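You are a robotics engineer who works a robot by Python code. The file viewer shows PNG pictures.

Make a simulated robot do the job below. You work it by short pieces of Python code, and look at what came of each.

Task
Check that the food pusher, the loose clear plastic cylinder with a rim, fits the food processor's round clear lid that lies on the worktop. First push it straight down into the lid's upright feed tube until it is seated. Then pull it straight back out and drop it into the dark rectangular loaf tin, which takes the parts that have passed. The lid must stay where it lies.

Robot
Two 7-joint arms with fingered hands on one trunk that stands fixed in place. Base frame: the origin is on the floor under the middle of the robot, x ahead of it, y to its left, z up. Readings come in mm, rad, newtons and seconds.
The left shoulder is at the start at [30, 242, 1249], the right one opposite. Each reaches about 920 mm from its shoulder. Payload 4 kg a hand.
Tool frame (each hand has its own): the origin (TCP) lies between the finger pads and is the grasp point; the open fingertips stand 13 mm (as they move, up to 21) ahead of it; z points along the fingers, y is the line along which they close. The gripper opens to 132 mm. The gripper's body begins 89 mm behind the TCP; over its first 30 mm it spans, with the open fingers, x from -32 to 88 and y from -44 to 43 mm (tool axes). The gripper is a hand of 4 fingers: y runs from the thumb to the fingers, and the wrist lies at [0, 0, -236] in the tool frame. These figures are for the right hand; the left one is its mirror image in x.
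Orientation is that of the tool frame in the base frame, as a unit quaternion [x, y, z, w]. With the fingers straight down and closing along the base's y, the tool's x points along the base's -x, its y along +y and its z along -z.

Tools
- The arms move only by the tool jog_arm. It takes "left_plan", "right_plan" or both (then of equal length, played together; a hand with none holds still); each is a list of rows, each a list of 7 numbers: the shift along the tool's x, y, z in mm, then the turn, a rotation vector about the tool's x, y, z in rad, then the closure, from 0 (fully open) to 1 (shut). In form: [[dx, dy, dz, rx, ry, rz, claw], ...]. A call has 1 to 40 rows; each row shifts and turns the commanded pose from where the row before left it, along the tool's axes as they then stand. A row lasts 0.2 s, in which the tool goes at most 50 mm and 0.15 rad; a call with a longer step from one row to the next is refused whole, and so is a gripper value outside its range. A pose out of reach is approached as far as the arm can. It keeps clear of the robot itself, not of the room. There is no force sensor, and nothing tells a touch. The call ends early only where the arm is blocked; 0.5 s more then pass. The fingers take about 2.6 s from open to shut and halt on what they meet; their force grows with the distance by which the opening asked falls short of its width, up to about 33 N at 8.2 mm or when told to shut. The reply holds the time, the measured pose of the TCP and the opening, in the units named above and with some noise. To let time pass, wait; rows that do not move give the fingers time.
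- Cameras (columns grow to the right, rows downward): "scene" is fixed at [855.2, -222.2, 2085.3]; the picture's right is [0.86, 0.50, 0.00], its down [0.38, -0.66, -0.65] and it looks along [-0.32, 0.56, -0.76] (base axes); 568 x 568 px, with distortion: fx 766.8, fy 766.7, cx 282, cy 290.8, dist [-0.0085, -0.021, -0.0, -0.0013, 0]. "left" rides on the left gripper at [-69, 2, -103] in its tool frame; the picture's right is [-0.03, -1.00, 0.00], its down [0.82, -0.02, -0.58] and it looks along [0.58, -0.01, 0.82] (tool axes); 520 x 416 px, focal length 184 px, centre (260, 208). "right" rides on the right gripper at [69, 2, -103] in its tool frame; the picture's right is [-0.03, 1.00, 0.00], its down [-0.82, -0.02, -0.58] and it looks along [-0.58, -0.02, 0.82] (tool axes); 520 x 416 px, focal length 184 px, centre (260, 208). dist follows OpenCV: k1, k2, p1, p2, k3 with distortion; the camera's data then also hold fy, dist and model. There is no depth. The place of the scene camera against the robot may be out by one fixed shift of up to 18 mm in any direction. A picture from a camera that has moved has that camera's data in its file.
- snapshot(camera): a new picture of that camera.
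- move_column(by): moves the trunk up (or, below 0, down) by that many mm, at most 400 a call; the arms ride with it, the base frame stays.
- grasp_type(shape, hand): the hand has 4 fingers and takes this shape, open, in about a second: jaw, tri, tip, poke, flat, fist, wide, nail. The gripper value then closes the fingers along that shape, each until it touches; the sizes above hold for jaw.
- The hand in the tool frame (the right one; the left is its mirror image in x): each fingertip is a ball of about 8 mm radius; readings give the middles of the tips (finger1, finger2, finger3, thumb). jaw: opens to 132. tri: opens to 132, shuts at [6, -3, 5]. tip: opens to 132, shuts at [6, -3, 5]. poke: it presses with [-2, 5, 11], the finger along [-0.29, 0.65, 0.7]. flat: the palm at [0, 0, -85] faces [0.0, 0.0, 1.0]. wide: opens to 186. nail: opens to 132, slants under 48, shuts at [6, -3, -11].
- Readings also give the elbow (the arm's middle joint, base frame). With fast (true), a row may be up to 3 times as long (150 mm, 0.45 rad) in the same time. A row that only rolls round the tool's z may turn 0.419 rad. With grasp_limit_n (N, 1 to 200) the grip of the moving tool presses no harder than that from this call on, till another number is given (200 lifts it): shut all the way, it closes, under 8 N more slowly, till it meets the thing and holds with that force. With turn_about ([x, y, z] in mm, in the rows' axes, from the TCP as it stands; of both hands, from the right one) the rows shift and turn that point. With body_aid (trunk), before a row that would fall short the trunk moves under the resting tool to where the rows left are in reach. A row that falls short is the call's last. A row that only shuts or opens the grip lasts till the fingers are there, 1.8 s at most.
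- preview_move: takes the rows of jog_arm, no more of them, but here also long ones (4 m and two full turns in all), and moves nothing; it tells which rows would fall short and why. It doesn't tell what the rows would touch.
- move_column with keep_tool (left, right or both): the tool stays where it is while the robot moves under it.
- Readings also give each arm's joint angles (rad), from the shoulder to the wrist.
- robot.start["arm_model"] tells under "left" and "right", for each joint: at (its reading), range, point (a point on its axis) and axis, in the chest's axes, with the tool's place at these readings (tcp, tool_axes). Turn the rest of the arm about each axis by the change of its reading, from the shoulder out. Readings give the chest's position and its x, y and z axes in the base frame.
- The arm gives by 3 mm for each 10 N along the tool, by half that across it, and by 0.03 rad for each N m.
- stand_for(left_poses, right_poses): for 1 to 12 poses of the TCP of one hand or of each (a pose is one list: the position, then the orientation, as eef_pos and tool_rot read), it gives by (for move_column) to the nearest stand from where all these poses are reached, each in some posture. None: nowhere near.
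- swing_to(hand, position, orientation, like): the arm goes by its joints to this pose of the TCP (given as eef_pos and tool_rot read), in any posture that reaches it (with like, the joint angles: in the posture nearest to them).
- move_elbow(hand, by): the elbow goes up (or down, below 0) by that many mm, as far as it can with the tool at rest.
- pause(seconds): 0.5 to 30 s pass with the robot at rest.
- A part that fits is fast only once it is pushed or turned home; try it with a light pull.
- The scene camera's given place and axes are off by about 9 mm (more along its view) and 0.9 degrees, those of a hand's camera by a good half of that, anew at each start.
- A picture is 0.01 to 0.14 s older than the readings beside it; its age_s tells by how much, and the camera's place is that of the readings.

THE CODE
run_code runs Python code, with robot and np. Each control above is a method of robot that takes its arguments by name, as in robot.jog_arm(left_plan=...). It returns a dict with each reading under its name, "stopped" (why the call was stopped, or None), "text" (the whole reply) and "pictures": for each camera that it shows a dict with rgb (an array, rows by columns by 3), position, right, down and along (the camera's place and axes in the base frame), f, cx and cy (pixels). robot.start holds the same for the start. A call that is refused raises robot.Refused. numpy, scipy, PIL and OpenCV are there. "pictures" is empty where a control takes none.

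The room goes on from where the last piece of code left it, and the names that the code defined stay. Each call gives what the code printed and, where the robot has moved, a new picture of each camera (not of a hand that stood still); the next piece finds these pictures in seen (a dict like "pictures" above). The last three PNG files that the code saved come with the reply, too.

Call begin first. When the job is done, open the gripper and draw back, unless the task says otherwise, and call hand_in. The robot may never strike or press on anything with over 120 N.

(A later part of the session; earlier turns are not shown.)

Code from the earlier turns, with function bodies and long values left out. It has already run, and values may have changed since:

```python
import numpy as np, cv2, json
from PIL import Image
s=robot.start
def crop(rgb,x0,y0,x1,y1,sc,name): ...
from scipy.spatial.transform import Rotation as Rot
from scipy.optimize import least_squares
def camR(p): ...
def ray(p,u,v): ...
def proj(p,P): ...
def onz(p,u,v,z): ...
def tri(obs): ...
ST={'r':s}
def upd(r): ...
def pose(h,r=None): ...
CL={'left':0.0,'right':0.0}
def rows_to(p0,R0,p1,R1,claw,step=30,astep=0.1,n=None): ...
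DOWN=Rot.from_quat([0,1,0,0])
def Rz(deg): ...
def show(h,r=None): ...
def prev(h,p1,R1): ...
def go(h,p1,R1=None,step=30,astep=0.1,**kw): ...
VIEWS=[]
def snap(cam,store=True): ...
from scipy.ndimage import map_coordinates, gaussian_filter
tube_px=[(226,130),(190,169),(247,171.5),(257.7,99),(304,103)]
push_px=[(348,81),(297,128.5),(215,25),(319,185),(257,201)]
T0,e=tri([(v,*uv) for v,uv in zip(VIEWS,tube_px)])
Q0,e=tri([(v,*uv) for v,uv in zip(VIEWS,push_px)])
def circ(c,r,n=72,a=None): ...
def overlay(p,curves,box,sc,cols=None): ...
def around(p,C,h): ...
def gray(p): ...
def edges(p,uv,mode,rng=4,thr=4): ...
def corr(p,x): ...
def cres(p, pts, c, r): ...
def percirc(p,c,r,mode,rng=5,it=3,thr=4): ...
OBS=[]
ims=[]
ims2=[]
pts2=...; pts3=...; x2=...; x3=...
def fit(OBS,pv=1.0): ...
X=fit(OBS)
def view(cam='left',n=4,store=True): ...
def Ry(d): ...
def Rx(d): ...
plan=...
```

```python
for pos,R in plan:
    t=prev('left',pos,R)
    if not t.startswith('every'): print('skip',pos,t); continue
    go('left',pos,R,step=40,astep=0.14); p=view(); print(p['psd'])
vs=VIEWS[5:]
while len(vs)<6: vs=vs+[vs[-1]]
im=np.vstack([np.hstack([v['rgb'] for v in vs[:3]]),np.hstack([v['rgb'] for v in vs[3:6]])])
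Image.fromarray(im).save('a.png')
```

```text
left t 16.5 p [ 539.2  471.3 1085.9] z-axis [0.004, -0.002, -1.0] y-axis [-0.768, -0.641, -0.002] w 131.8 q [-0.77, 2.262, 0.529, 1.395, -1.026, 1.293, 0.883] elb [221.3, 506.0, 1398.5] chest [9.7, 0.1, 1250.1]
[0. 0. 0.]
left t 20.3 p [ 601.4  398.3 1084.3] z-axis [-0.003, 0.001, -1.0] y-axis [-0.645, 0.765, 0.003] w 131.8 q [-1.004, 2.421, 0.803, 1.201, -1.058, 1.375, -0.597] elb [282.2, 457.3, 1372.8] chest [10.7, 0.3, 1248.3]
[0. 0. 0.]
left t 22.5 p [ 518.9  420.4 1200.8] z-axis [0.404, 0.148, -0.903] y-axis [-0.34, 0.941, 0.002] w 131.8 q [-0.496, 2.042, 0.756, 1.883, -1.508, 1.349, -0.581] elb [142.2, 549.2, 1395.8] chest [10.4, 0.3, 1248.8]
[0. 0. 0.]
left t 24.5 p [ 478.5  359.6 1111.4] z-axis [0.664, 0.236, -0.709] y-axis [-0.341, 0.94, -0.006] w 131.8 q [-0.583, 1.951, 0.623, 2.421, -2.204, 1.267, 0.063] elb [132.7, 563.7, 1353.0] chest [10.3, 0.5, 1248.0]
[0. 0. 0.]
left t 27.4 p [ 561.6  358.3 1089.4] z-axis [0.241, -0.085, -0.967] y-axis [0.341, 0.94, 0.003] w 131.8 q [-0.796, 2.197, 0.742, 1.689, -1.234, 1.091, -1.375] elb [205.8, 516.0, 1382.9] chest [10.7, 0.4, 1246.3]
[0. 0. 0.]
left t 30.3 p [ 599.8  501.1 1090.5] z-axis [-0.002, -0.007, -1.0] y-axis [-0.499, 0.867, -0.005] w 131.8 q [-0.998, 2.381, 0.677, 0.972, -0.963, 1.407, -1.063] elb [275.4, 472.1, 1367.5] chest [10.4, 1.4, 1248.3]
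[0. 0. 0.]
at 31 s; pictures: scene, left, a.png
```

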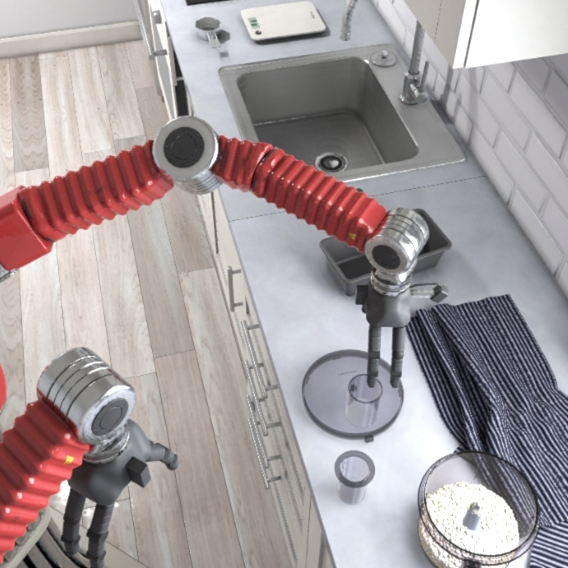

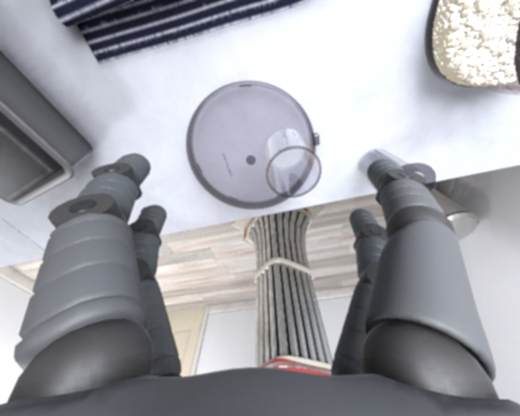

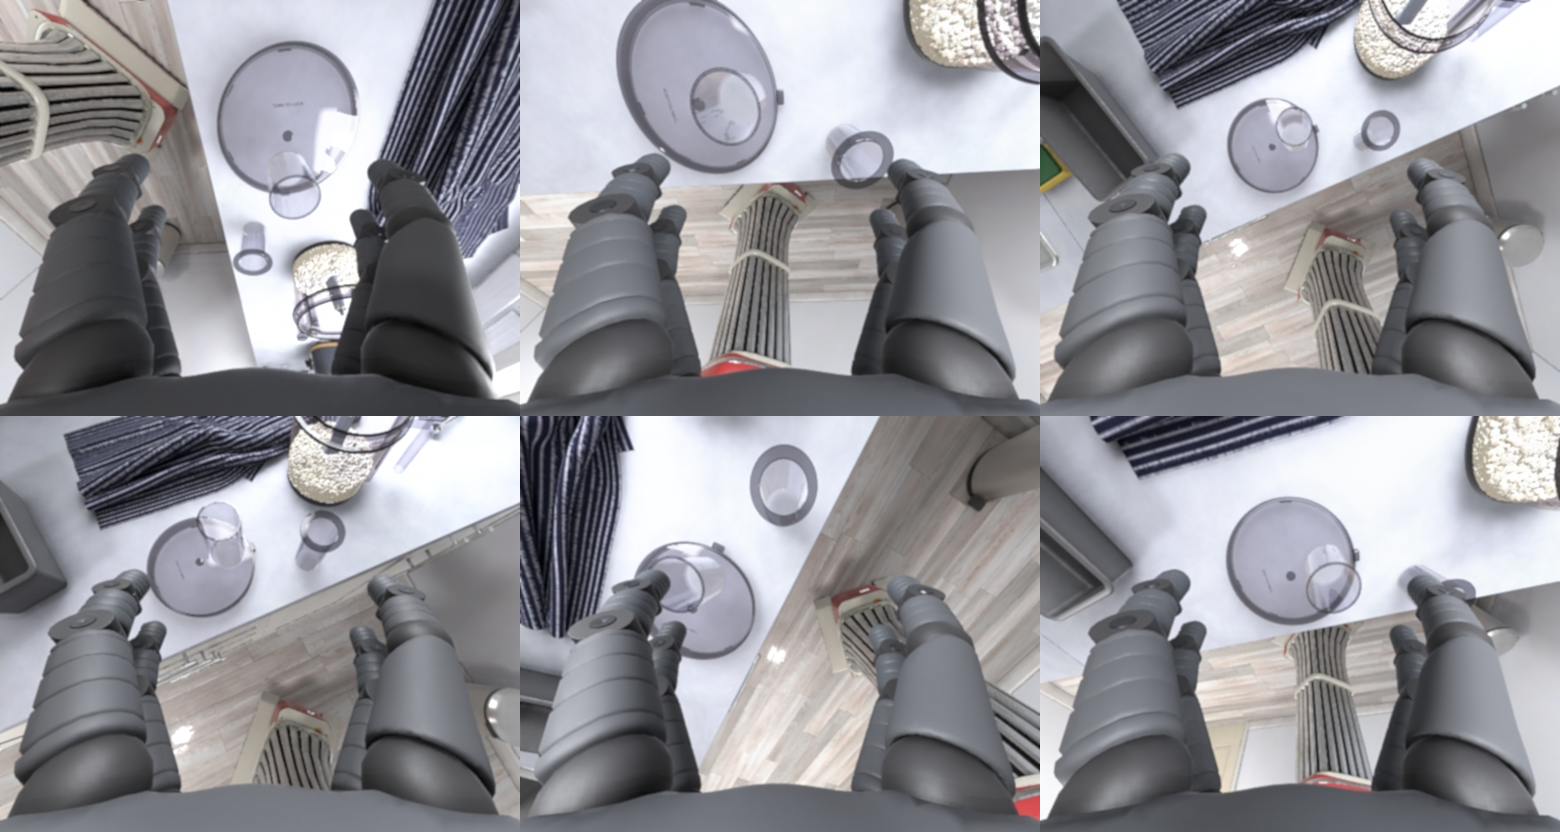

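```python
T0=X[7:10].copy();Q0=X[11:14].copy()
ims=[];ims2=[]
OBS=[o for o in OBS if o[0]<5]
for i in range(5,len(VIEWS)):
    v=corr(VIEWS[i],X[:7])
    x,pts=percirc(v,T0,28.5,'ridge',4); OBS.append((i,'T',pts))
    ims.append(overlay(v,[pts],around(v,T0,45),2.9))
    if i!=10:
        x2,pts2=percirc(v,Q0,32.7,'up',3); OBS.append((i,'Qo',pts2))
        x3,pts3=percirc(v,[x2[0],x2[1],Q0[2]],22.8,'down',2); OBS.append((i,'Qi',pts3))
    ims2.append(overlay(v,[pts2,pts3],around(v,Q0,45),2.9))
    print(i,x,x2,x3, v['tR'].inv().apply(VIEWS[i]['position']-v['tp']))
Image.fromarray(np.vstack([np.hstack(ims),np.hstack(ims2)])).save('a.png')
X=fit(OBS)
```

```text
5 [602.094 460.243  28.602] [653.626 322.915  33.447] [653.024 322.824  22.097] [ -68.647    1.858 -103.754]
6 [602.239 460.676  28.457] [653.116 324.545  32.921] [652.832 324.809  22.581] [ -70.027    1.576 -101.849]
7 [600.266 459.485  28.128] [651.915 323.751  32.559] [651.268 323.955  22.64 ] [ -69.204    1.924 -102.763]
8 [597.672 460.596  27.029] [650.453 325.21   33.333] [649.552 324.332  21.834] [ -68.543    1.988 -102.25 ]
9 [600.142 461.777  28.645] [651.742 324.556  33.095] [651.18  324.725  23.076] [ -68.555    2.587 -104.666]
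10 [600.536 460.049  28.642] [651.742 324.556  33.095] [651.18  324.725  23.076] [ -69.743    2.028 -103.177]
cam [ 1.257  1.378  5.935  0.006  0.003 -0.01   0.001] 
 sd [0.712 1.029 2.038 0.002 0.003 0.004 0.003]
tube [ 601.617  460.162 1006.676   28.222] [0.502 0.506 1.433 0.184]
pusher [650.264 324.85  990.53   32.436  22.537   0.65 ] [0.769 0.761 1.403 0.215 0.153 0.178]
[[ 0.715  0.336 -1.113]
 [-1.255 -1.281  0.823]
 [ 0.265 -0.103 -0.451]
 [-0.25   0.144  0.157]
 [ 0.032 -0.34   0.786]
 [ 0.514  0.511 -0.333]
 [-1.346 -0.002  0.499]
 [-0.089  0.512  0.776]
 [ 0.131 -0.227  0.943]
 [-0.257  0.787 -1.748]
 [ 1.333 -0.532 -0.856]]
at 31 s; pictures: a.png
```

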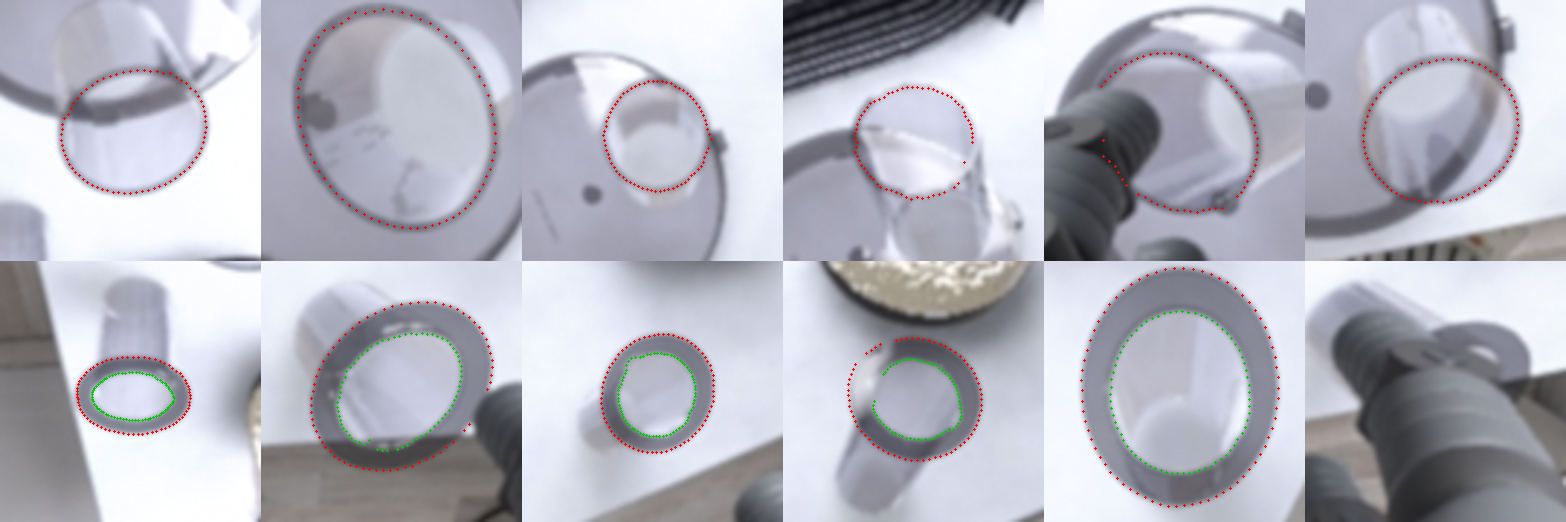

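```python
def CV(i):
    q=corr(VIEWS[i],X[:7])
    if 20+3*i<=len(X): q['position']=q['position']+X[17+3*i:20+3*i]
    return q
T0=X[7:10].copy();Q0=X[11:14].copy()
dot=[(3,290/1.3,(640-541)/1.3),(4,295,52),(5,287.5,135),(7,1272-1040,146.5),(8,200,562-416),(10,250.5,160)]
D,e=tri([(CV(i),u,v) for i,u,v in dot]);print('dot',D,e)
ims=[]
for i in (3,4,5,6,8,1):
    v=CV(i)
    ims.append(overlay(v,[proj(v,circ([Q0[0],Q0[1],903],25,24)),proj(v,circ([Q0[0],Q0[1],945],25,24))],around(v,Q0-[0,0,45],40),6.5))
Image.fromarray(np.vstack([np.hstack(ims[:3]),np.hstack(ims[3:])])).save('a.png')
ims=[]
for i in (0,2,5,8,10,1):
    v=CV(i)
    ims.append(overlay(v,[proj(v,circ([D[0],D[1],903],95,36)),proj(v,circ([D[0],D[1],925],95,36))],around(v,D,85),3))
Image.fromarray(np.vstack([np.hstack(ims[:3]),np.hstack(ims[3:])])).save('b.png')
```

```text
dot [566.542 495.917 933.993] [0.3, 1.0, 0.9, 0.4, 0.9, 1.1]
at 31 s; pictures: a.png, b.png
```

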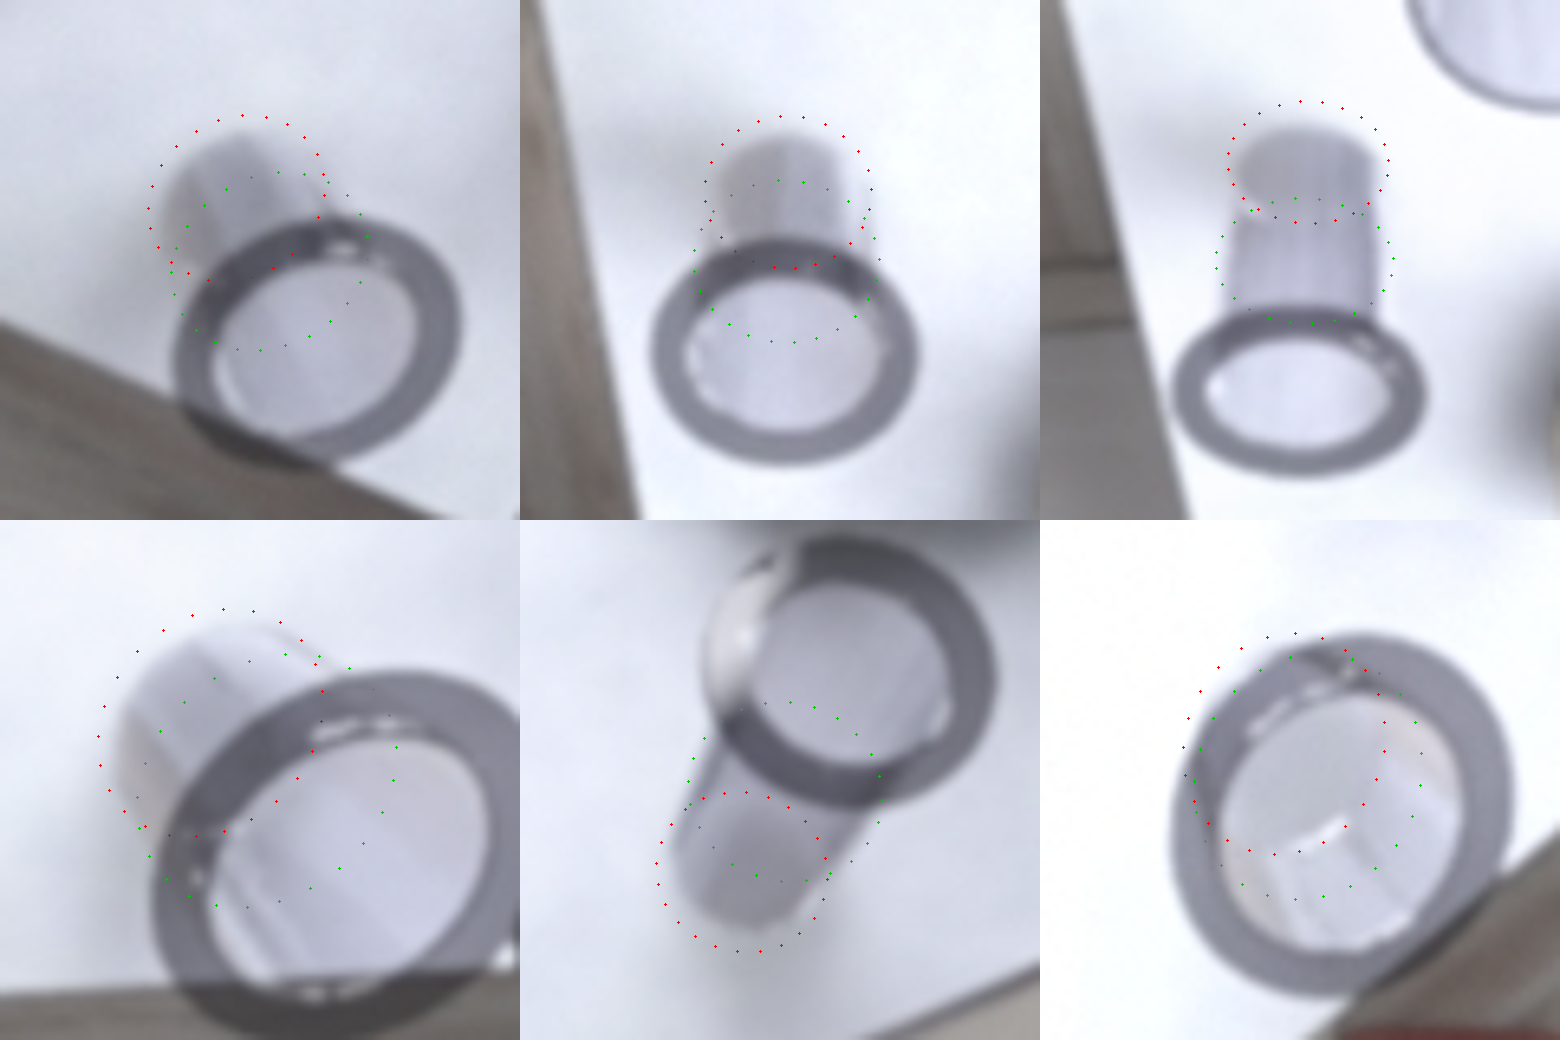

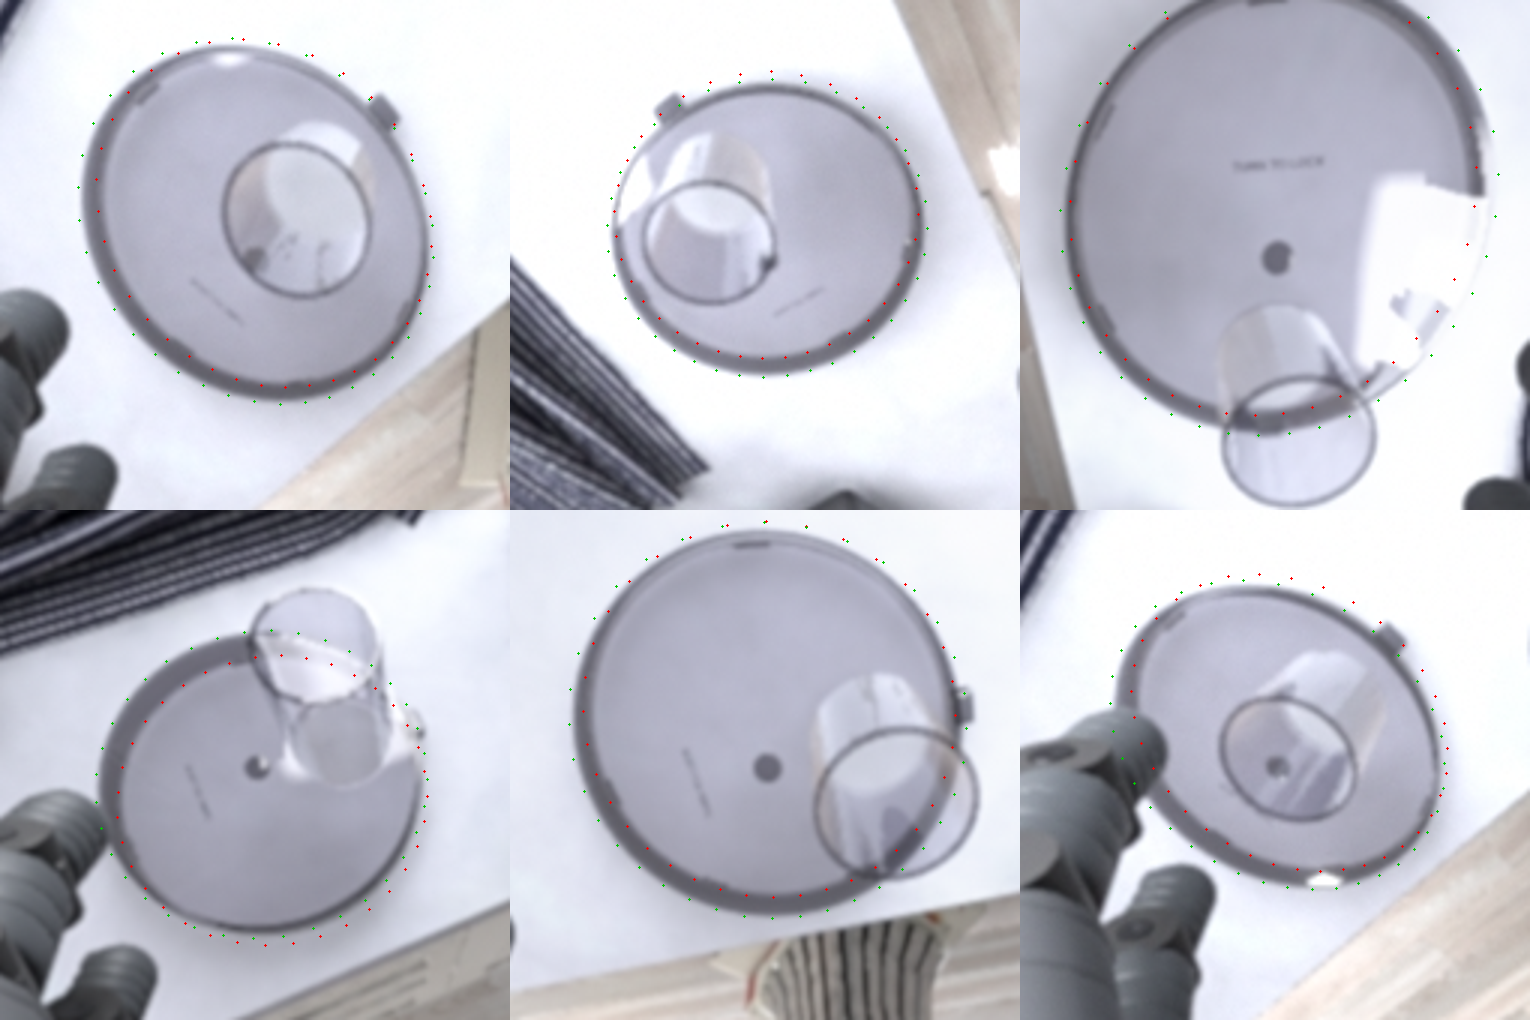

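```python
def hull(p,c,r,z0,z1,n=120):
    uv=np.vstack([proj(p,circ([c[0],c[1],z0],r,n)),proj(p,circ([c[0],c[1],z1],r,n))]).astype(np.float32)
    return cv2.convexHull(uv)[:,0,:].astype(float)
def resample(h,n=90):
    h=np.vstack([h,h[:1]]);d=np.r_[0,np.cumsum(np.linalg.norm(np.diff(h,axis=0),axis=1))];t=np.linspace(0,d[-1],n,endpoint=False)
    return np.stack([np.interp(t,d,h[:,0]),np.interp(t,d,h[:,1])],1)
def hres(h,pts):
    a=h;b=np.roll(h,-1,0);t=b-a;L=np.linalg.norm(t,axis=1);ok=L>1e-4;a=a[ok];t=t[ok]/L[ok,None];n=np.stack([t[:,1],-t[:,0]],1)
    n*=np.sign(((a-h.mean(0))*n).sum(1))[:,None]
    return ((pts[:,None,:]-a[None])*n[None]).sum(2).max(1)
def hull64(p,c,r,z0,z1,n=120):
    uv=np.vstack([proj(p,circ([c[0],c[1],z0],r,n)),proj(p,circ([c[0],c[1],z1],r,n))])
    idx=cv2.convexHull(uv.astype(np.float32),returnPoints=False)[:,0]; return uv[idx]
y=np.array([D[0],D[1],91.5,912,930])
for it in range(2):
    ob=[(i,edges(CV(i),resample(hull64(CV(i),y[:2],*y[2:])),'up',2,12)) for i in range(11)]
    y=least_squares(lambda y:np.concatenate([hres(hull64(CV(i),y[:2],*y[2:]),pts) for i,pts in ob]),y,loss='cauchy',f_scale=.4,diff_step=1e-4).x
    print('lid',y)
LID=y
y=np.array([Q0[0],Q0[1],32,988.5,992.5])
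ob=[(i,pts) for i,k,pts in OBS if k=='Qo']
y=least_squares(lambda y:np.concatenate([hres(hull64(CV(i),y[:2],*y[2:]),pts) for i,pts in ob]),y,loss='cauchy',f_scale=.4,diff_step=1e-4).x
print('rim',y);RIM=y
ims=[]
for i in (3,4,5,6,8,1):
    v=CV(i)
    ims.append(overlay(v,[resample(hull64(v,RIM[:2],22.5,LID[3],RIM[3]),40)],around(v,Q0-[0,0,45],40),6.5))
Image.fromarray(np.vstack([np.hstack(ims[:3]),np.hstack(ims[3:])])).save('a.png')
def frame(z,yhint):
    z=np.array(z,float);z/=np.linalg.norm(z);y=np.array(yhint,float);y-=z*(y@z);y/=np.linalg.norm(y)
    return Rot.from_matrix(np.stack([np.cross(y,z),y,z],1))
for tilt in (30,45,60):
    a=np.radians(tilt);hd=np.array([0.55,0.835,0]);R=frame(hd*np.sin(a)+np.array([0,0,-np.cos(a)]),[-0.835,0.55,0])
    print(tilt,robot.stand_for(right_poses=[[520,465,945,*R.as_quat()]])['text'])
    print(tilt,robot.stand_for(right_poses=[[520,465,945,*R.as_quat()]],left_poses=[[601,460,1010,*DOWN.as_quat()],[601,460,1110,*DOWN.as_quat()],[650,325,990,*DOWN.as_quat()]])['text'])
```

```text
lid [566.436 495.826  92.592 921.699 925.869]
lid [566.431 495.773  92.605 921.951 925.722]
rim [650.408 324.888  32.145 989.692 991.921]
30 by: None
30 by: None
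45 by: None
45 by: None
60 by: None
60 by: None
at 31 s; pictures: scene, a.png
```

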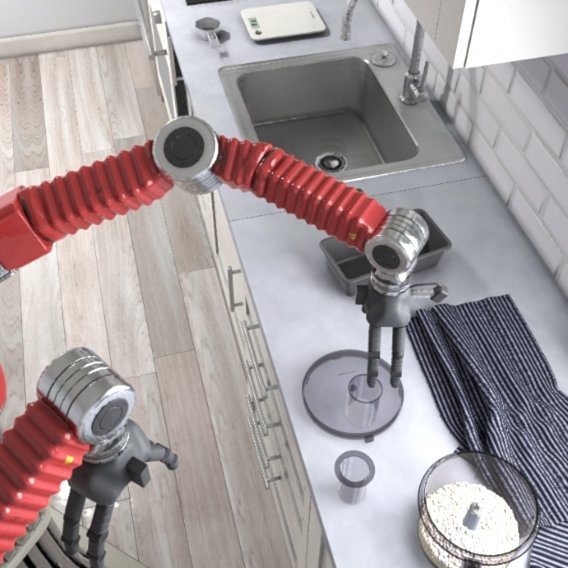

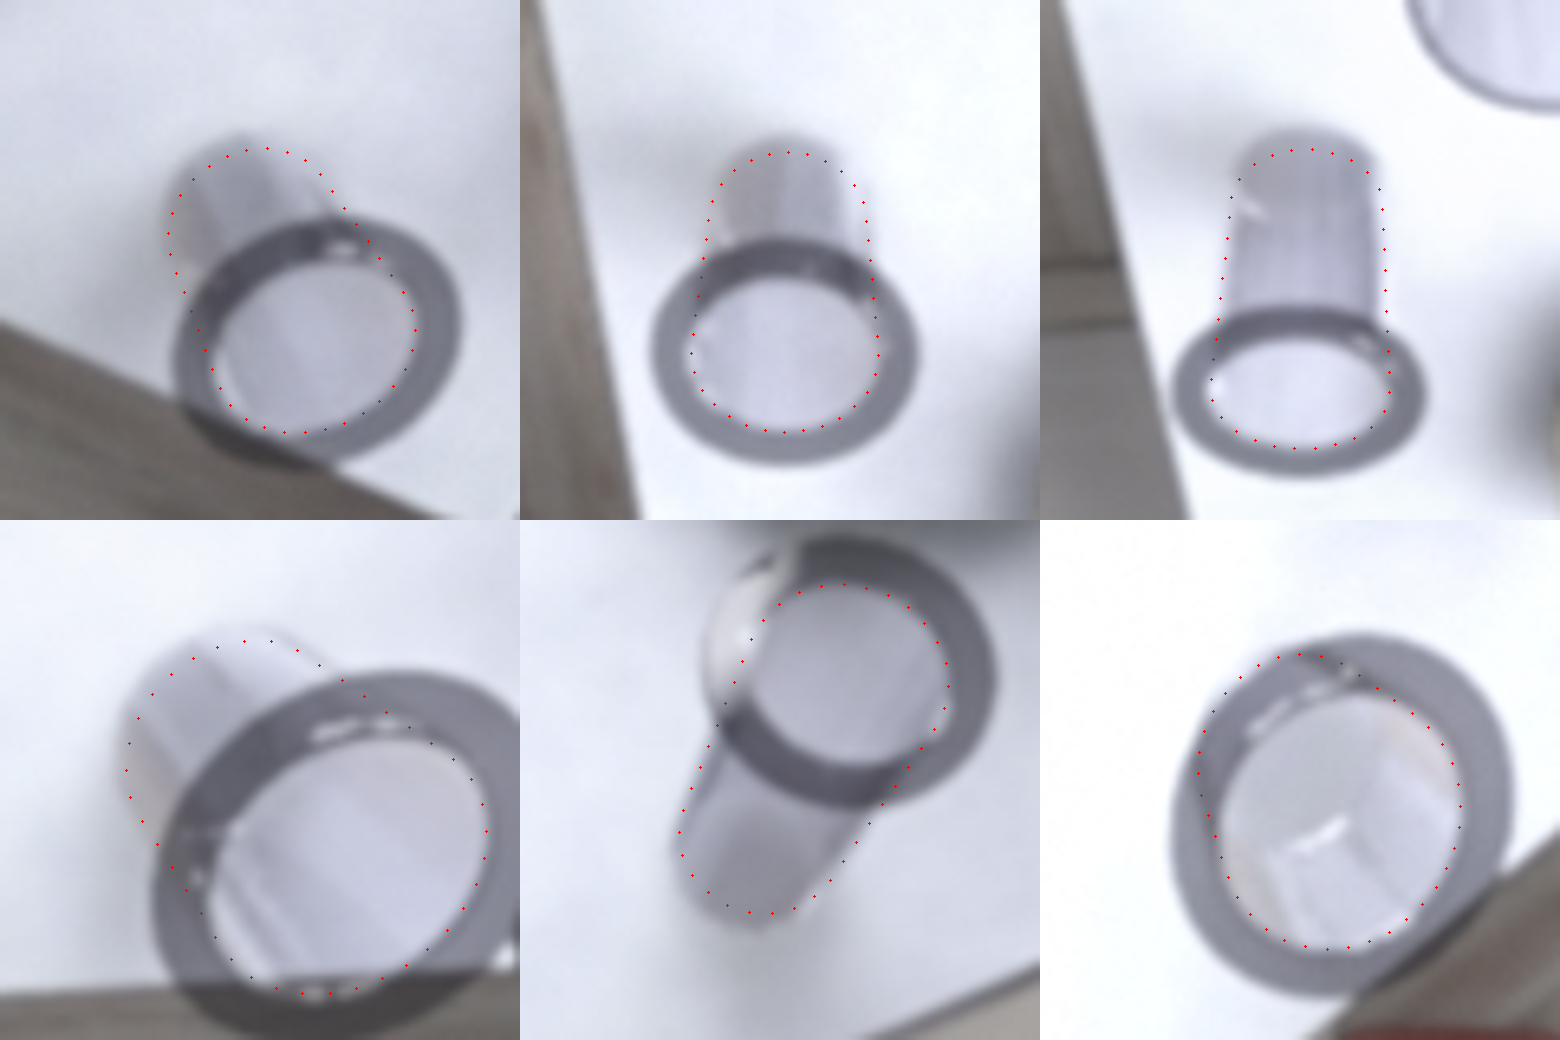

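```python
hd=np.array([0.63,0.776,0]);a=np.radians(35)
RO=frame(hd*np.cos(a)+np.array([0,0,-np.sin(a)]),[-0.776,0.63,0])
t=prev('right',[455,280,1030],RO);print(t)
if t.startswith('every'):
    go('right',[455,280,1030],RO,step=25)
def grip(h,c,n=1,**kw):
    CL[h]=c
    r=upd(robot.jog_arm(**{h+'_plan':[[0,0,0,0,0,0,float(c)]]*n},**kw)); print(h,'w',r[h+'_width'],r[h+'_fingertips']); return r
grip('left',0.57,2)
show('left')
p=view('right',store=False);crop(p['rgb'],130,80,390,320,4,'a.png')
```

```text
every row is in reach
right fingertips at the last pose, as now bent (base frame): [[393.0, 320.0, 1014.0], [406.0, 336.0, 1044.0], [521.0, 243.0, 1044.0], [508.0, 227.0, 1015.0]]
right t 35.0 p [ 455.9  278.3 1032.3] z-axis [0.519, 0.636, -0.571] y-axis [-0.778, 0.629, -0.006] w 132.1 q [1.464, -0.045, -1.67, 1.749, 0.531, -1.007, -0.358] elb [375.6, -195.2, 1192.5] chest [9.9, 1.4, 1248.7]
left w 55.8 [[-18.5, 35.3, 4.3], [17.8, 35.8, 5.4], [17.8, -36.2, 5.2], [-17.7, -36.0, 4.7]]
left t 37.3 p [ 599.   501.  1089.8] z-axis [0.001, -0.004, -1.0] y-axis [-0.497, 0.868, -0.004] w 55.8 q [-1.004, 2.377, 0.689, 0.974, -0.977, 1.408, -1.061] elb [272.7, 477.0, 1362.4] chest [9.9, 1.4, 1248.6]
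at 38 s; pictures: scene, right, left, a.png
```

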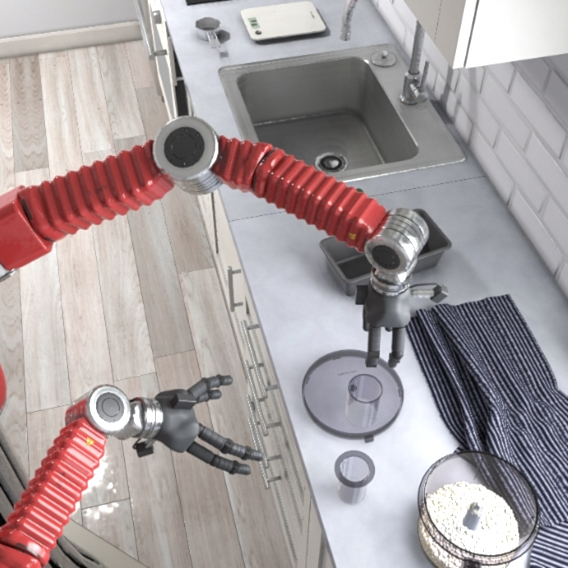

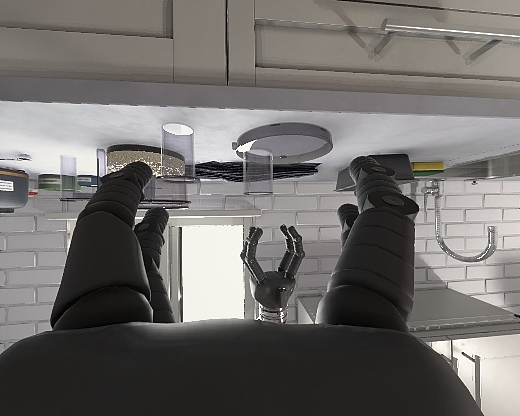

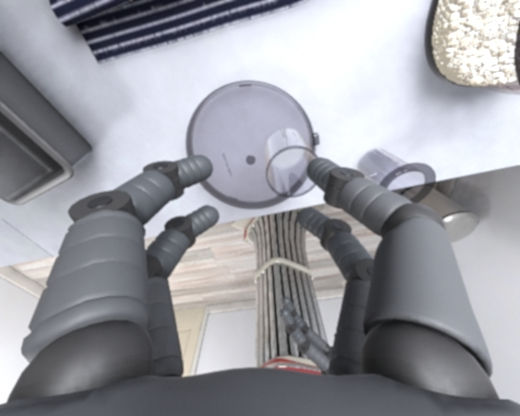

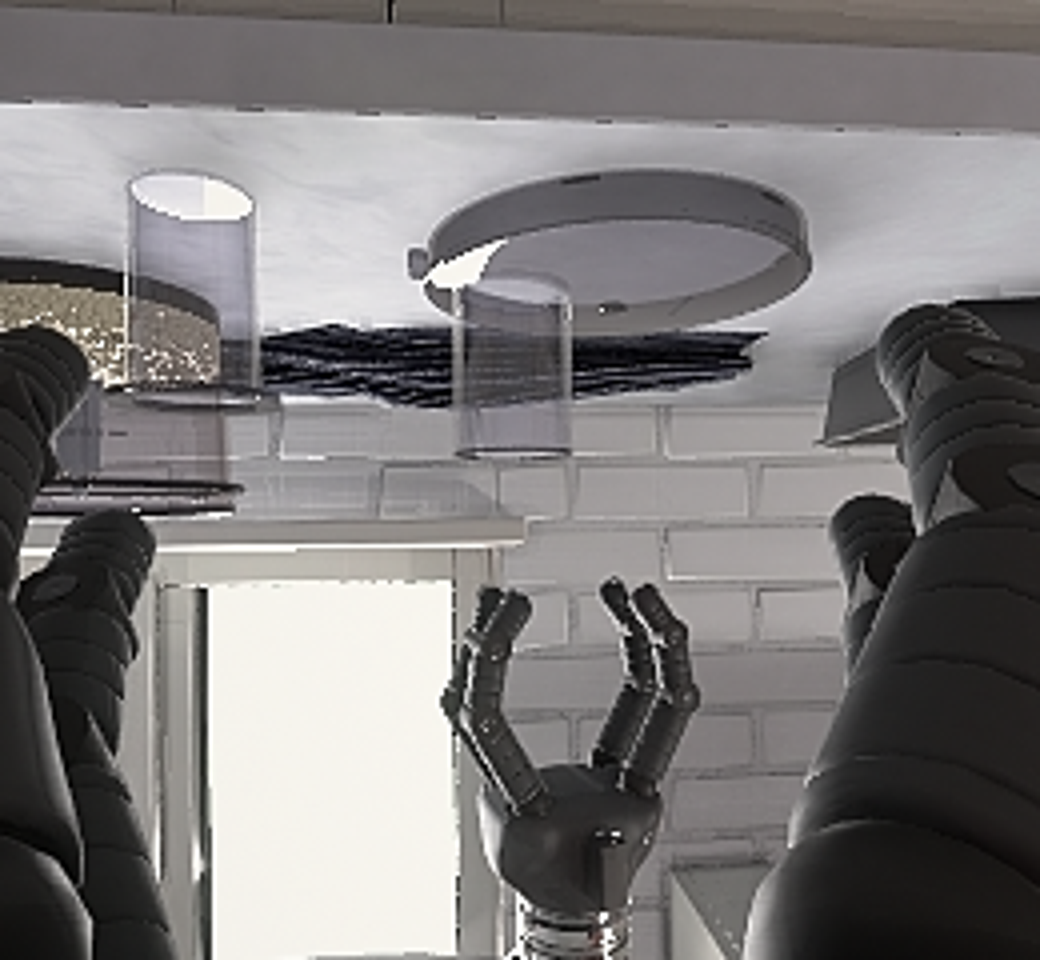

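```python
RG=Rz(40)*DOWN
def circ3(c,r,axis,n=36):
    axis=np.array(axis,float);axis/=np.linalg.norm(axis);u=np.cross(axis,[1,0.1,0.2]);u/=np.linalg.norm(u);w=np.cross(axis,u);a=np.linspace(0,2*np.pi,n,endpoint=False)
    return np.array(c)+r*(np.cos(a)[:,None]*u+np.sin(a)[:,None]*w)
def tipcurves(p,tp,tR,tips,n=16):
    return [proj(p,circ3(c,8,c-p['position'],n)) for c in tp+tR.apply(tips)]
p=view('left');q=corr(p,X[:7])
im=overlay(q,[np.vstack(tipcurves(q,p['tp'],p['tR'],p['tips'])),np.vstack(tipcurves(p,p['tp'],p['tR'],p['tips']))],(160,130,360,250),6)
Image.fromarray(im).save('a.png')
grip('left',0.33)
print(prev('left',[650.4,324.9,1050],RG)); print(prev('left',[650.4,324.9,994],RG))
```

```text
left w 85.1 [[-17.5, 51.2, 5.7], [18.0, 51.9, 5.3], [18.3, -52.2, 5.4], [-18.3, -51.7, 5.2]]
left hand would fall short: row 7 (row 7: joint 1, 2 at its end (1 is at the shoulder); short by 25.0 mm and 0.017 rad; another posture of the arm reaches the last pose; with body_aid the robot looks for a place from which the rows are in reach)
left fingertips at the last pose, as now bent (base frame): [[631.0, 377.0, 1045.0], [604.0, 353.0, 1045.0], [671.0, 274.0, 1044.0], [698.0, 297.0, 1044.0]]
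left hand would fall short: row 6, 7 (row 6: joint 1, 2 at its end (1 is at the shoulder); short by 19.0 mm and 0.017 rad; another posture of the arm reaches the last pose; with body_aid the robot looks for a place from which the rows are in reach)
left fingertips at the last pose, as now bent (base frame): [[631.0, 377.0, 989.0], [604.0, 353.0, 989.0], [671.0, 274.0, 988.0], [698.0, 297.0, 988.0]]
at 41 s; pictures: scene, left, a.png
```

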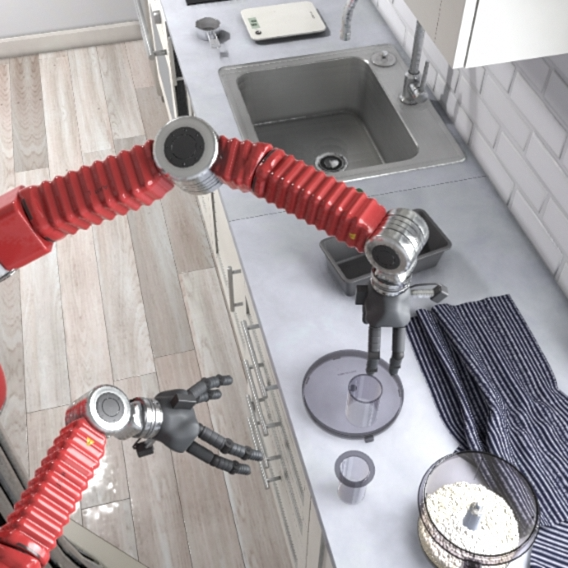

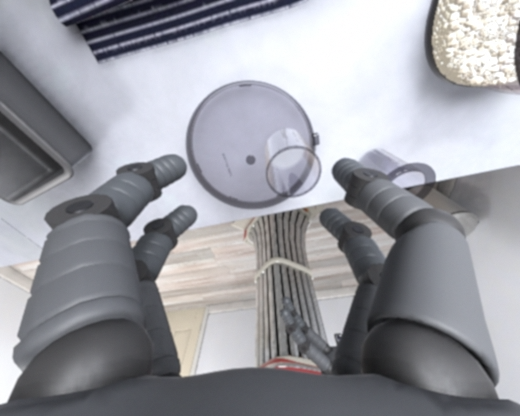

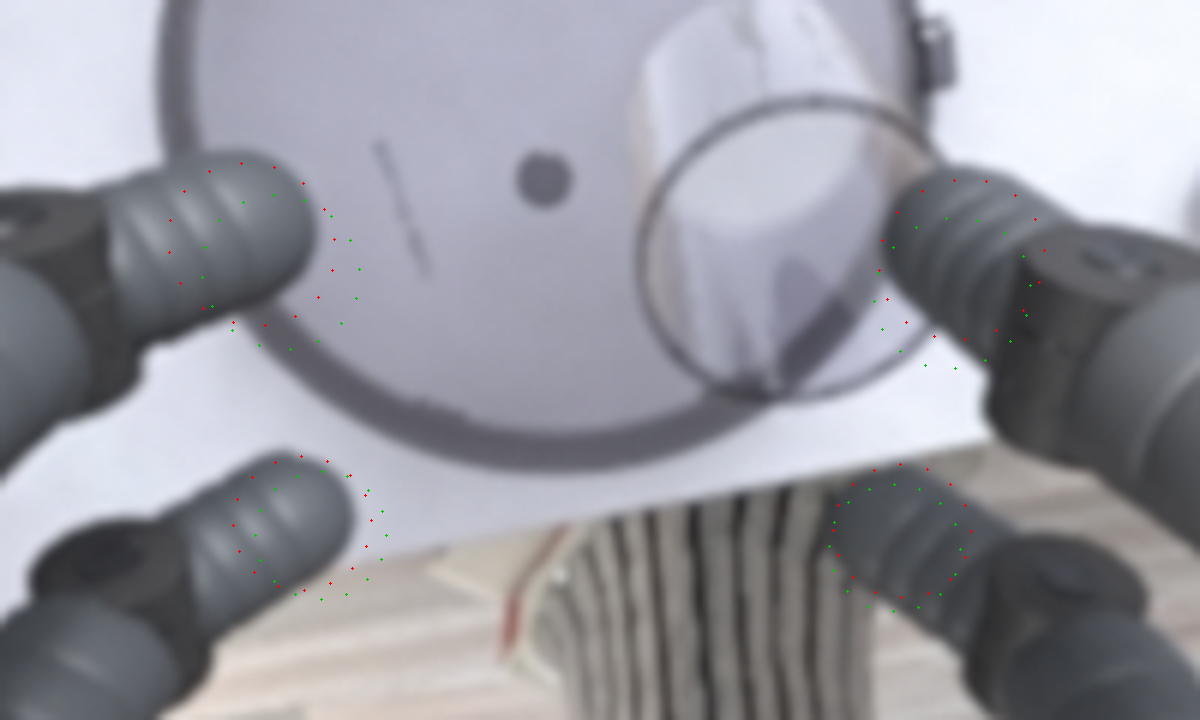

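```python
r=upd(robot.move_elbow(hand='left',by=-130));show('left')
print(prev('left',[650.4,324.9,1050],RG)); print(prev('left',[650.4,324.9,994],RG))
```

```text
left t 41.6 p [ 599.2  501.2 1089.7] z-axis [-0.001, -0.002, -1.0] y-axis [-0.497, 0.868, -0.001] w 85.1 q [-1.147, 2.293, 1.054, 0.974, -1.237, 1.536, -0.997] elb [269.0, 493.0, 1329.7] chest [10.6, 1.1, 1246.6]
left hand would fall short: row 7 (row 7: joint 1, 2 at its end (1 is at the shoulder); short by 24.0 mm and 0.017 rad; another posture of the arm reaches the last pose; with body_aid the robot looks for a place from which the rows are in reach)
left fingertips at the last pose, as now bent (base frame): [[631.0, 376.0, 1045.0], [604.0, 353.0, 1045.0], [671.0, 273.0, 1045.0], [698.0, 297.0, 1045.0]]
left hand would fall short: row 6, 7 (row 6: joint 1, 2 at its end (1 is at the shoulder); short by 18.0 mm and 0.017 rad; another posture of the arm reaches the last pose; with body_aid the robot looks for a place from which the rows are in reach)
left fingertips at the last pose, as now bent (base frame): [[631.0, 376.0, 989.0], [604.0, 353.0, 989.0], [671.0, 274.0, 989.0], [698.0, 297.0, 989.0]]
at 42 s; pictures: scene
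```

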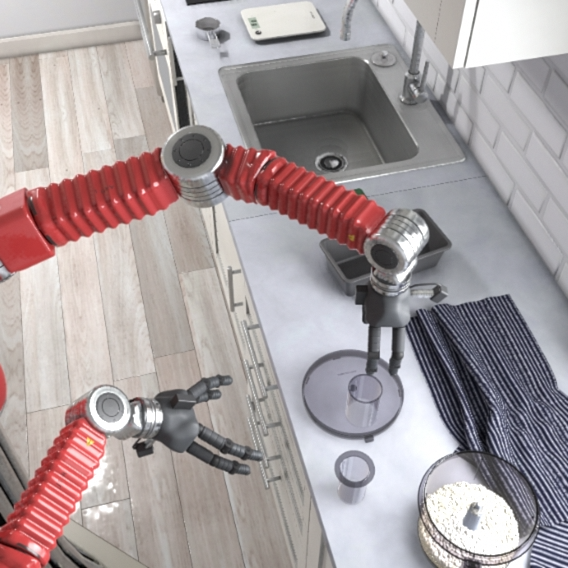

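```python
AM=s['arm_model']
def fk(h,q,r=None,full=False):
    m=AM[h];r=r or ST['r'];R=np.eye(3);t=np.zeros(3);pts=[]
    for i in range(7):
        a=np.array(m['axis'][i]);a=a/np.linalg.norm(a);pt=np.array(m['point'][i]);Ri=Rot.from_rotvec(a*(q[i]-m['at'][i])).as_matrix()
        pts.append(R@pt+t); t=t+R@(pt-Ri@pt);R=R@Ri
    C=np.array(r['chest axes']).T;c=np.array(r['chest position'])
    p=C@(R@np.array(m['tcp'])+t)+c; Rt=Rot.from_matrix(C@R@np.array(m['tool_axes']).T)
    if full: return p,Rt,np.array([C@x+c for x in pts])
    return p,Rt
print(fk('left',ST['r']['left_joint angles'],full=True)[::2],pose('left')[0])
def ik(h,p,R,q0,w=0.3):
    lim=np.array(AM[h]['range']);mid=lim.mean(1);hw=(lim[:,1]-lim[:,0])/2
    def f(q):
        pp,RR=fk(h,q);return np.r_[pp-p,300*(R.inv()*RR).as_rotvec(),w*((q-mid)/hw)**4]
    so=least_squares(f,np.clip(q0,lim[:,0]+.01,lim[:,1]-.01),bounds=(lim[:,0],lim[:,1]));return so.x,np.linalg.norm(so.fun[:6])
for name,p,R in [('pusher',[650,325,994],RG),('pusher up',[650,325,1120],RG),('tube',[601,460,1010],RG),('tube up',[601,460,1120],RG),('tin',[460,750,1060],RG),('tin',[440,725,1030],RG),('free',[430,420,1200],RG)]:
    for q0 in ([1.8,0.5,-1.5,1.2,-1.4,1.6,-0.6],[1.8,0.5,-1.5,1.2,1.7,-1.6,2.5]):
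        q,e=ik('left',np.array(p,float),R,q0);print(name,q,round(e,1),fk('left',q,full=True)[2][3])
```

```text
(array([ 598.166,  501.958, 1090.851]), array([[  29.744,  171.4  , 1247.314],
       [  29.738,  243.4  , 1247.298],
       [  94.682,  322.996, 1273.75 ],
       [ 270.662,  491.043, 1328.788],
       [ 376.899,  514.542, 1335.064],
       [ 598.34 ,  502.605, 1327.226],
       [ 598.324,  502.469, 1272.184]])) [ 599.2  501.2 1089.7]
pusher [ 1.661  0.607 -1.742  1.006 -1.459  1.475 -0.483] 0.0 [ 337.398  420.188 1258.068]
pusher [ 1.655  0.608 -1.728  1.005  1.673 -1.481  2.659] 0.0 [ 337.378  420.31  1256.553]
pusher up [ 1.911  0.561 -1.868  0.935 -1.288  1.618 -0.53 ] 0.0 [ 333.279  406.623 1332.427]
pusher up [ 1.912  0.56  -1.87   0.935  1.855 -1.617  2.611] 0.0 [ 333.29   406.458 1332.706]
tube [ 1.701  0.888 -1.744  1.108 -1.474  1.506 -0.66 ] 0.0 [ 275.85  498.65 1264.54]
tube [ 1.688  0.889 -1.72   1.108  1.654 -1.515  2.482] 0.0 [ 275.816  498.835 1262.117]
tube up [ 1.953  0.84  -1.879  1.043 -1.351  1.645 -0.697] 0.0 [ 275.652  487.199 1325.47 ]
tube up [ 1.948  0.841 -1.868  1.043  1.784 -1.649  2.445] 0.0 [ 275.837  487.347 1324.418]
tin [ 1.797  1.159 -1.736  0.621 -1.534  1.636 -1.416] 0.0 [ 197.06   555.349 1273.894]
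tin [ 1.774  1.16  -1.686  0.62   1.579 -1.646  1.726] 0.0 [ 197.311  555.397 1271.646]
tin [ 1.723  1.32  -1.671  0.952 -1.554  1.596 -1.242] 0.0 [ 146.817  578.363 1257.563]
tin [ 1.699  1.32  -1.634  0.951  1.575 -1.603  1.899] 0.0 [ 146.951  578.365 1255.796]
free [ 2.337  1.207 -1.929  1.78  -1.257  1.838 -0.303] 0.0 [ 151.091  563.621 1340.827]
free [ 2.377  1.201 -1.981  1.779  1.896 -1.823  2.833] 0.0 [ 149.222  562.902 1345.575]
at 42 s; pictures: none, as the robot has not moved
```

```python
go('left',[590,500,1150]);
go('left',[350,500,1220],RG,step=40)
q,e=ik('left',np.array([350,500,1220.]),RG,[2.3,1.3,-1.9,1.8,-1.2,1.8,-0.4],w=0.3);print(q,e)
qc=np.array(ST['r']['left_joint angles'])
for t in np.linspace(0,1,7):
    a,b,c=fk('left',qc+(q-qc)*t,full=True);print(a,c[3])
```

```text
left t 42.7 p [ 589.8  500.2 1151.4] z-axis [0.002, 0.001, -1.0] y-axis [-0.493, 0.87, -0.001] w 85.1 q [-0.99, 2.323, 0.932, 0.967, -1.148, 1.6, -1.016] elb [259.0, 485.8, 1367.4] chest [10.2, 1.0, 1247.1]
left t 44.8 p [ 350.5  498.3 1219.7] z-axis [-0.006, -0.002, -1.0] y-axis [-0.646, 0.763, 0.002] w 85.1 q [-0.258, 1.716, 0.799, 1.841, -1.274, 2.011, -0.452] elb [73.5, 589.1, 1310.9] chest [10.4, 1.1, 1247.3]
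[ 2.891  1.43  -2.349  1.845 -1.281  2.007 -0.459] 0.004174327063072426
[ 349.288  499.198 1220.901] [  71.309  590.114 1311.693]
[ 332.537  517.841 1210.313] [  48.656  594.54  1296.418]
[ 329.529  518.798 1194.531] [  44.429  596.975 1275.744]
[ 338.402  506.988 1184.909] [  55.805  597.079 1263.111]
[ 350.531  493.033 1187.458] [  72.199  595.313 1266.622]
[ 356.599  488.363 1201.083] [  80.398  592.717 1285.487]
[ 350.004  499.999 1219.999] [  70.624  590.442 1310.398]
at 45 s; pictures: scene, left
```

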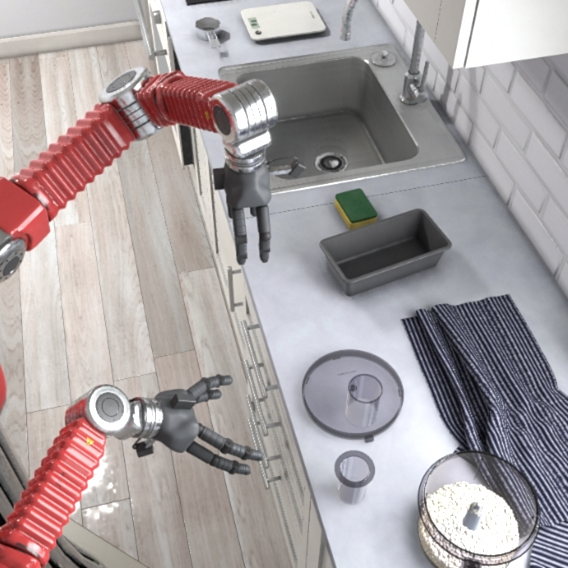

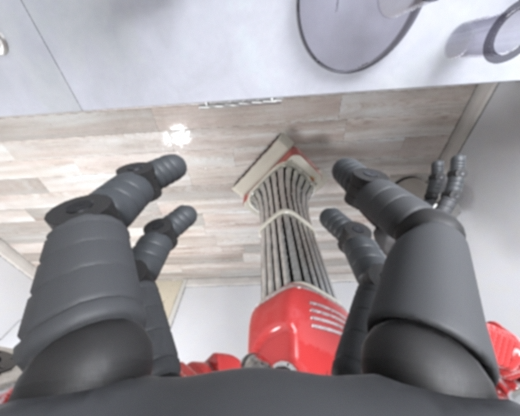

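```python
q,e=ik('left',np.array([400,490,1170.]),RG,[2.3,1.3,-1.9,1.8,-1.2,1.8,-0.4],w=0.3);print(q,e)
r=upd(robot.swing_to(hand='left',position=[400,490,1170],orientation=[float(x) for x in RG.as_quat()],like=[float(x) for x in q]));show('left');show('right')
print(prev('left',[650.4,324.9,1060],RG))
```

```text
[ 2.239  1.398 -1.828  1.797 -1.381  1.901 -0.456] 0.0004074281200493879
left t 51.2 p [ 399.4  490.4 1170.2] z-axis [-0.002, -0.005, -1.0] y-axis [-0.646, 0.763, -0.002] w 85.1 q [1.965, 1.414, -1.545, 1.801, -1.415, 1.929, -0.45] elb [109.8, 585.1, 1288.0] chest [9.7, 0.3, 1257.8]
right t 51.2 p [ 455.9  278.8 1030.5] z-axis [0.518, 0.637, -0.57] y-axis [-0.778, 0.628, -0.005] w 132.1 q [1.449, -0.047, -1.688, 1.737, 0.51, -0.993, -0.347] elb [374.9, -194.3, 1196.5] chest [9.7, 0.3, 1257.8]
every row is in reach
left fingertips at the last pose, as now bent (base frame): [[631.0, 376.0, 1055.0], [604.0, 353.0, 1055.0], [670.0, 273.0, 1055.0], [698.0, 296.0, 1055.0]]
at 51 s; pictures: scene, left
```

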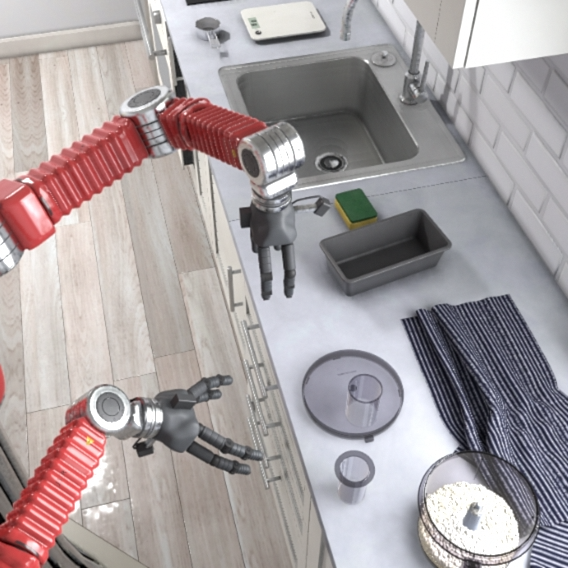

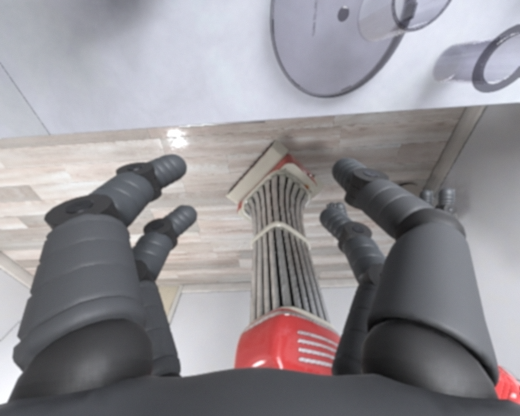

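```python
def avgpose(h,n=5):
    rs=[upd(robot.pause(seconds=0.5)) for _ in range(n)]
    return np.mean([r[h+'_eef_pos'] for r in rs],0),Rot.from_quat([r[h+'_tool_rot'] for r in rs]).mean()
def view(cam='left',n=5,store=True):
    rs=[];ps=[]
    for _ in range(n):
        rs.append(upd(robot.pause(seconds=0.5)));ps.append(robot.snapshot(camera=cam)['pictures'][cam])
    p=dict(ps[0]);p['cam']=cam
    for k in('position','right','down','along'): p[k]=np.mean([q[k] for q in ps],0)
    p['psd']=np.std([q['position'] for q in ps],0)
    p['rgb']=np.mean([q['rgb'] for q in ps],0).round().astype(np.uint8)
    if cam!='scene':
        p['tp']=np.mean([r[cam+'_eef_pos'] for r in rs],0); p['tR']=Rot.from_quat([r[cam+'_tool_rot'] for r in rs]).mean()
        p['tips']=np.mean([r[cam+'_fingertips'] for r in rs],0); p['tsd']=np.std([r[cam+'_eef_pos'] for r in rs],0)
    if store: VIEWS.append(p)
    return p
def gofrom(h,p0,R0,p1,R1,step=20,astep=0.08,**kw):
    rows=rows_to(np.array(p0,float),R0,p1,R1,CL[h],step,astep)
    for i in range(0,len(rows),40):
        r=upd(robot.jog_arm(**{h+'_plan':rows[i:i+40]},**kw))
        if r['stopped']: break
    show(h); return r
go('left',[620,370,1110],RG)
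p0,R0=avgpose('left');gofrom('left',p0,R0,[650.4,324.9,1050],RG)
p=view('left');print(p['tp'],p['tsd'],p['psd'],(RG.inv()*p['tR']).as_rotvec(),p['tR'].inv().apply(p['position']-p['tp']))
q=corr(p,X[:7]);i=len(VIEWS)-1
x2,pts2=percirc(q,Q0,32.4,'up',3);x3,pts3=percirc(q,Q0,22.6,'down',3);print(i,x2,x3)
Image.fromarray(overlay(q,[pts2,pts3,proj(q,circ(RIM[[0,1,4]],32.15))],around(q,Q0,70),6)).save('a.png')
```

```text
left t 53.5 p [ 619.6  370.6 1109.5] z-axis [-0.005, 0.002, -1.0] y-axis [-0.638, 0.77, 0.005] w 85.1 q [1.784, 0.737, -1.595, 1.103, -1.497, 1.721, -0.508] elb [309.0, 455.3, 1302.7] chest [10.1, 1.2, 1249.7]
left t 57.5 p [ 651.6  322.1 1049.3] z-axis [0.004, -0.001, -1.0] y-axis [-0.645, 0.765, -0.003] w 85.1 q [1.684, 0.607, -1.604, 1.002, -1.525, 1.611, -0.476] elb [336.5, 421.2, 1271.4] chest [10.1, 1.2, 1249.7]
[ 651.38  322.6  1049.42] [0.04  0.    0.075] [0.    0.04  0.098] [ 0.002 -0.006 -0.002] [ -70.193    1.168 -105.069]
12 [651.19  324.85   32.967] [651.395 325.075  22.907]
at 60 s; pictures: scene, left, a.png
```

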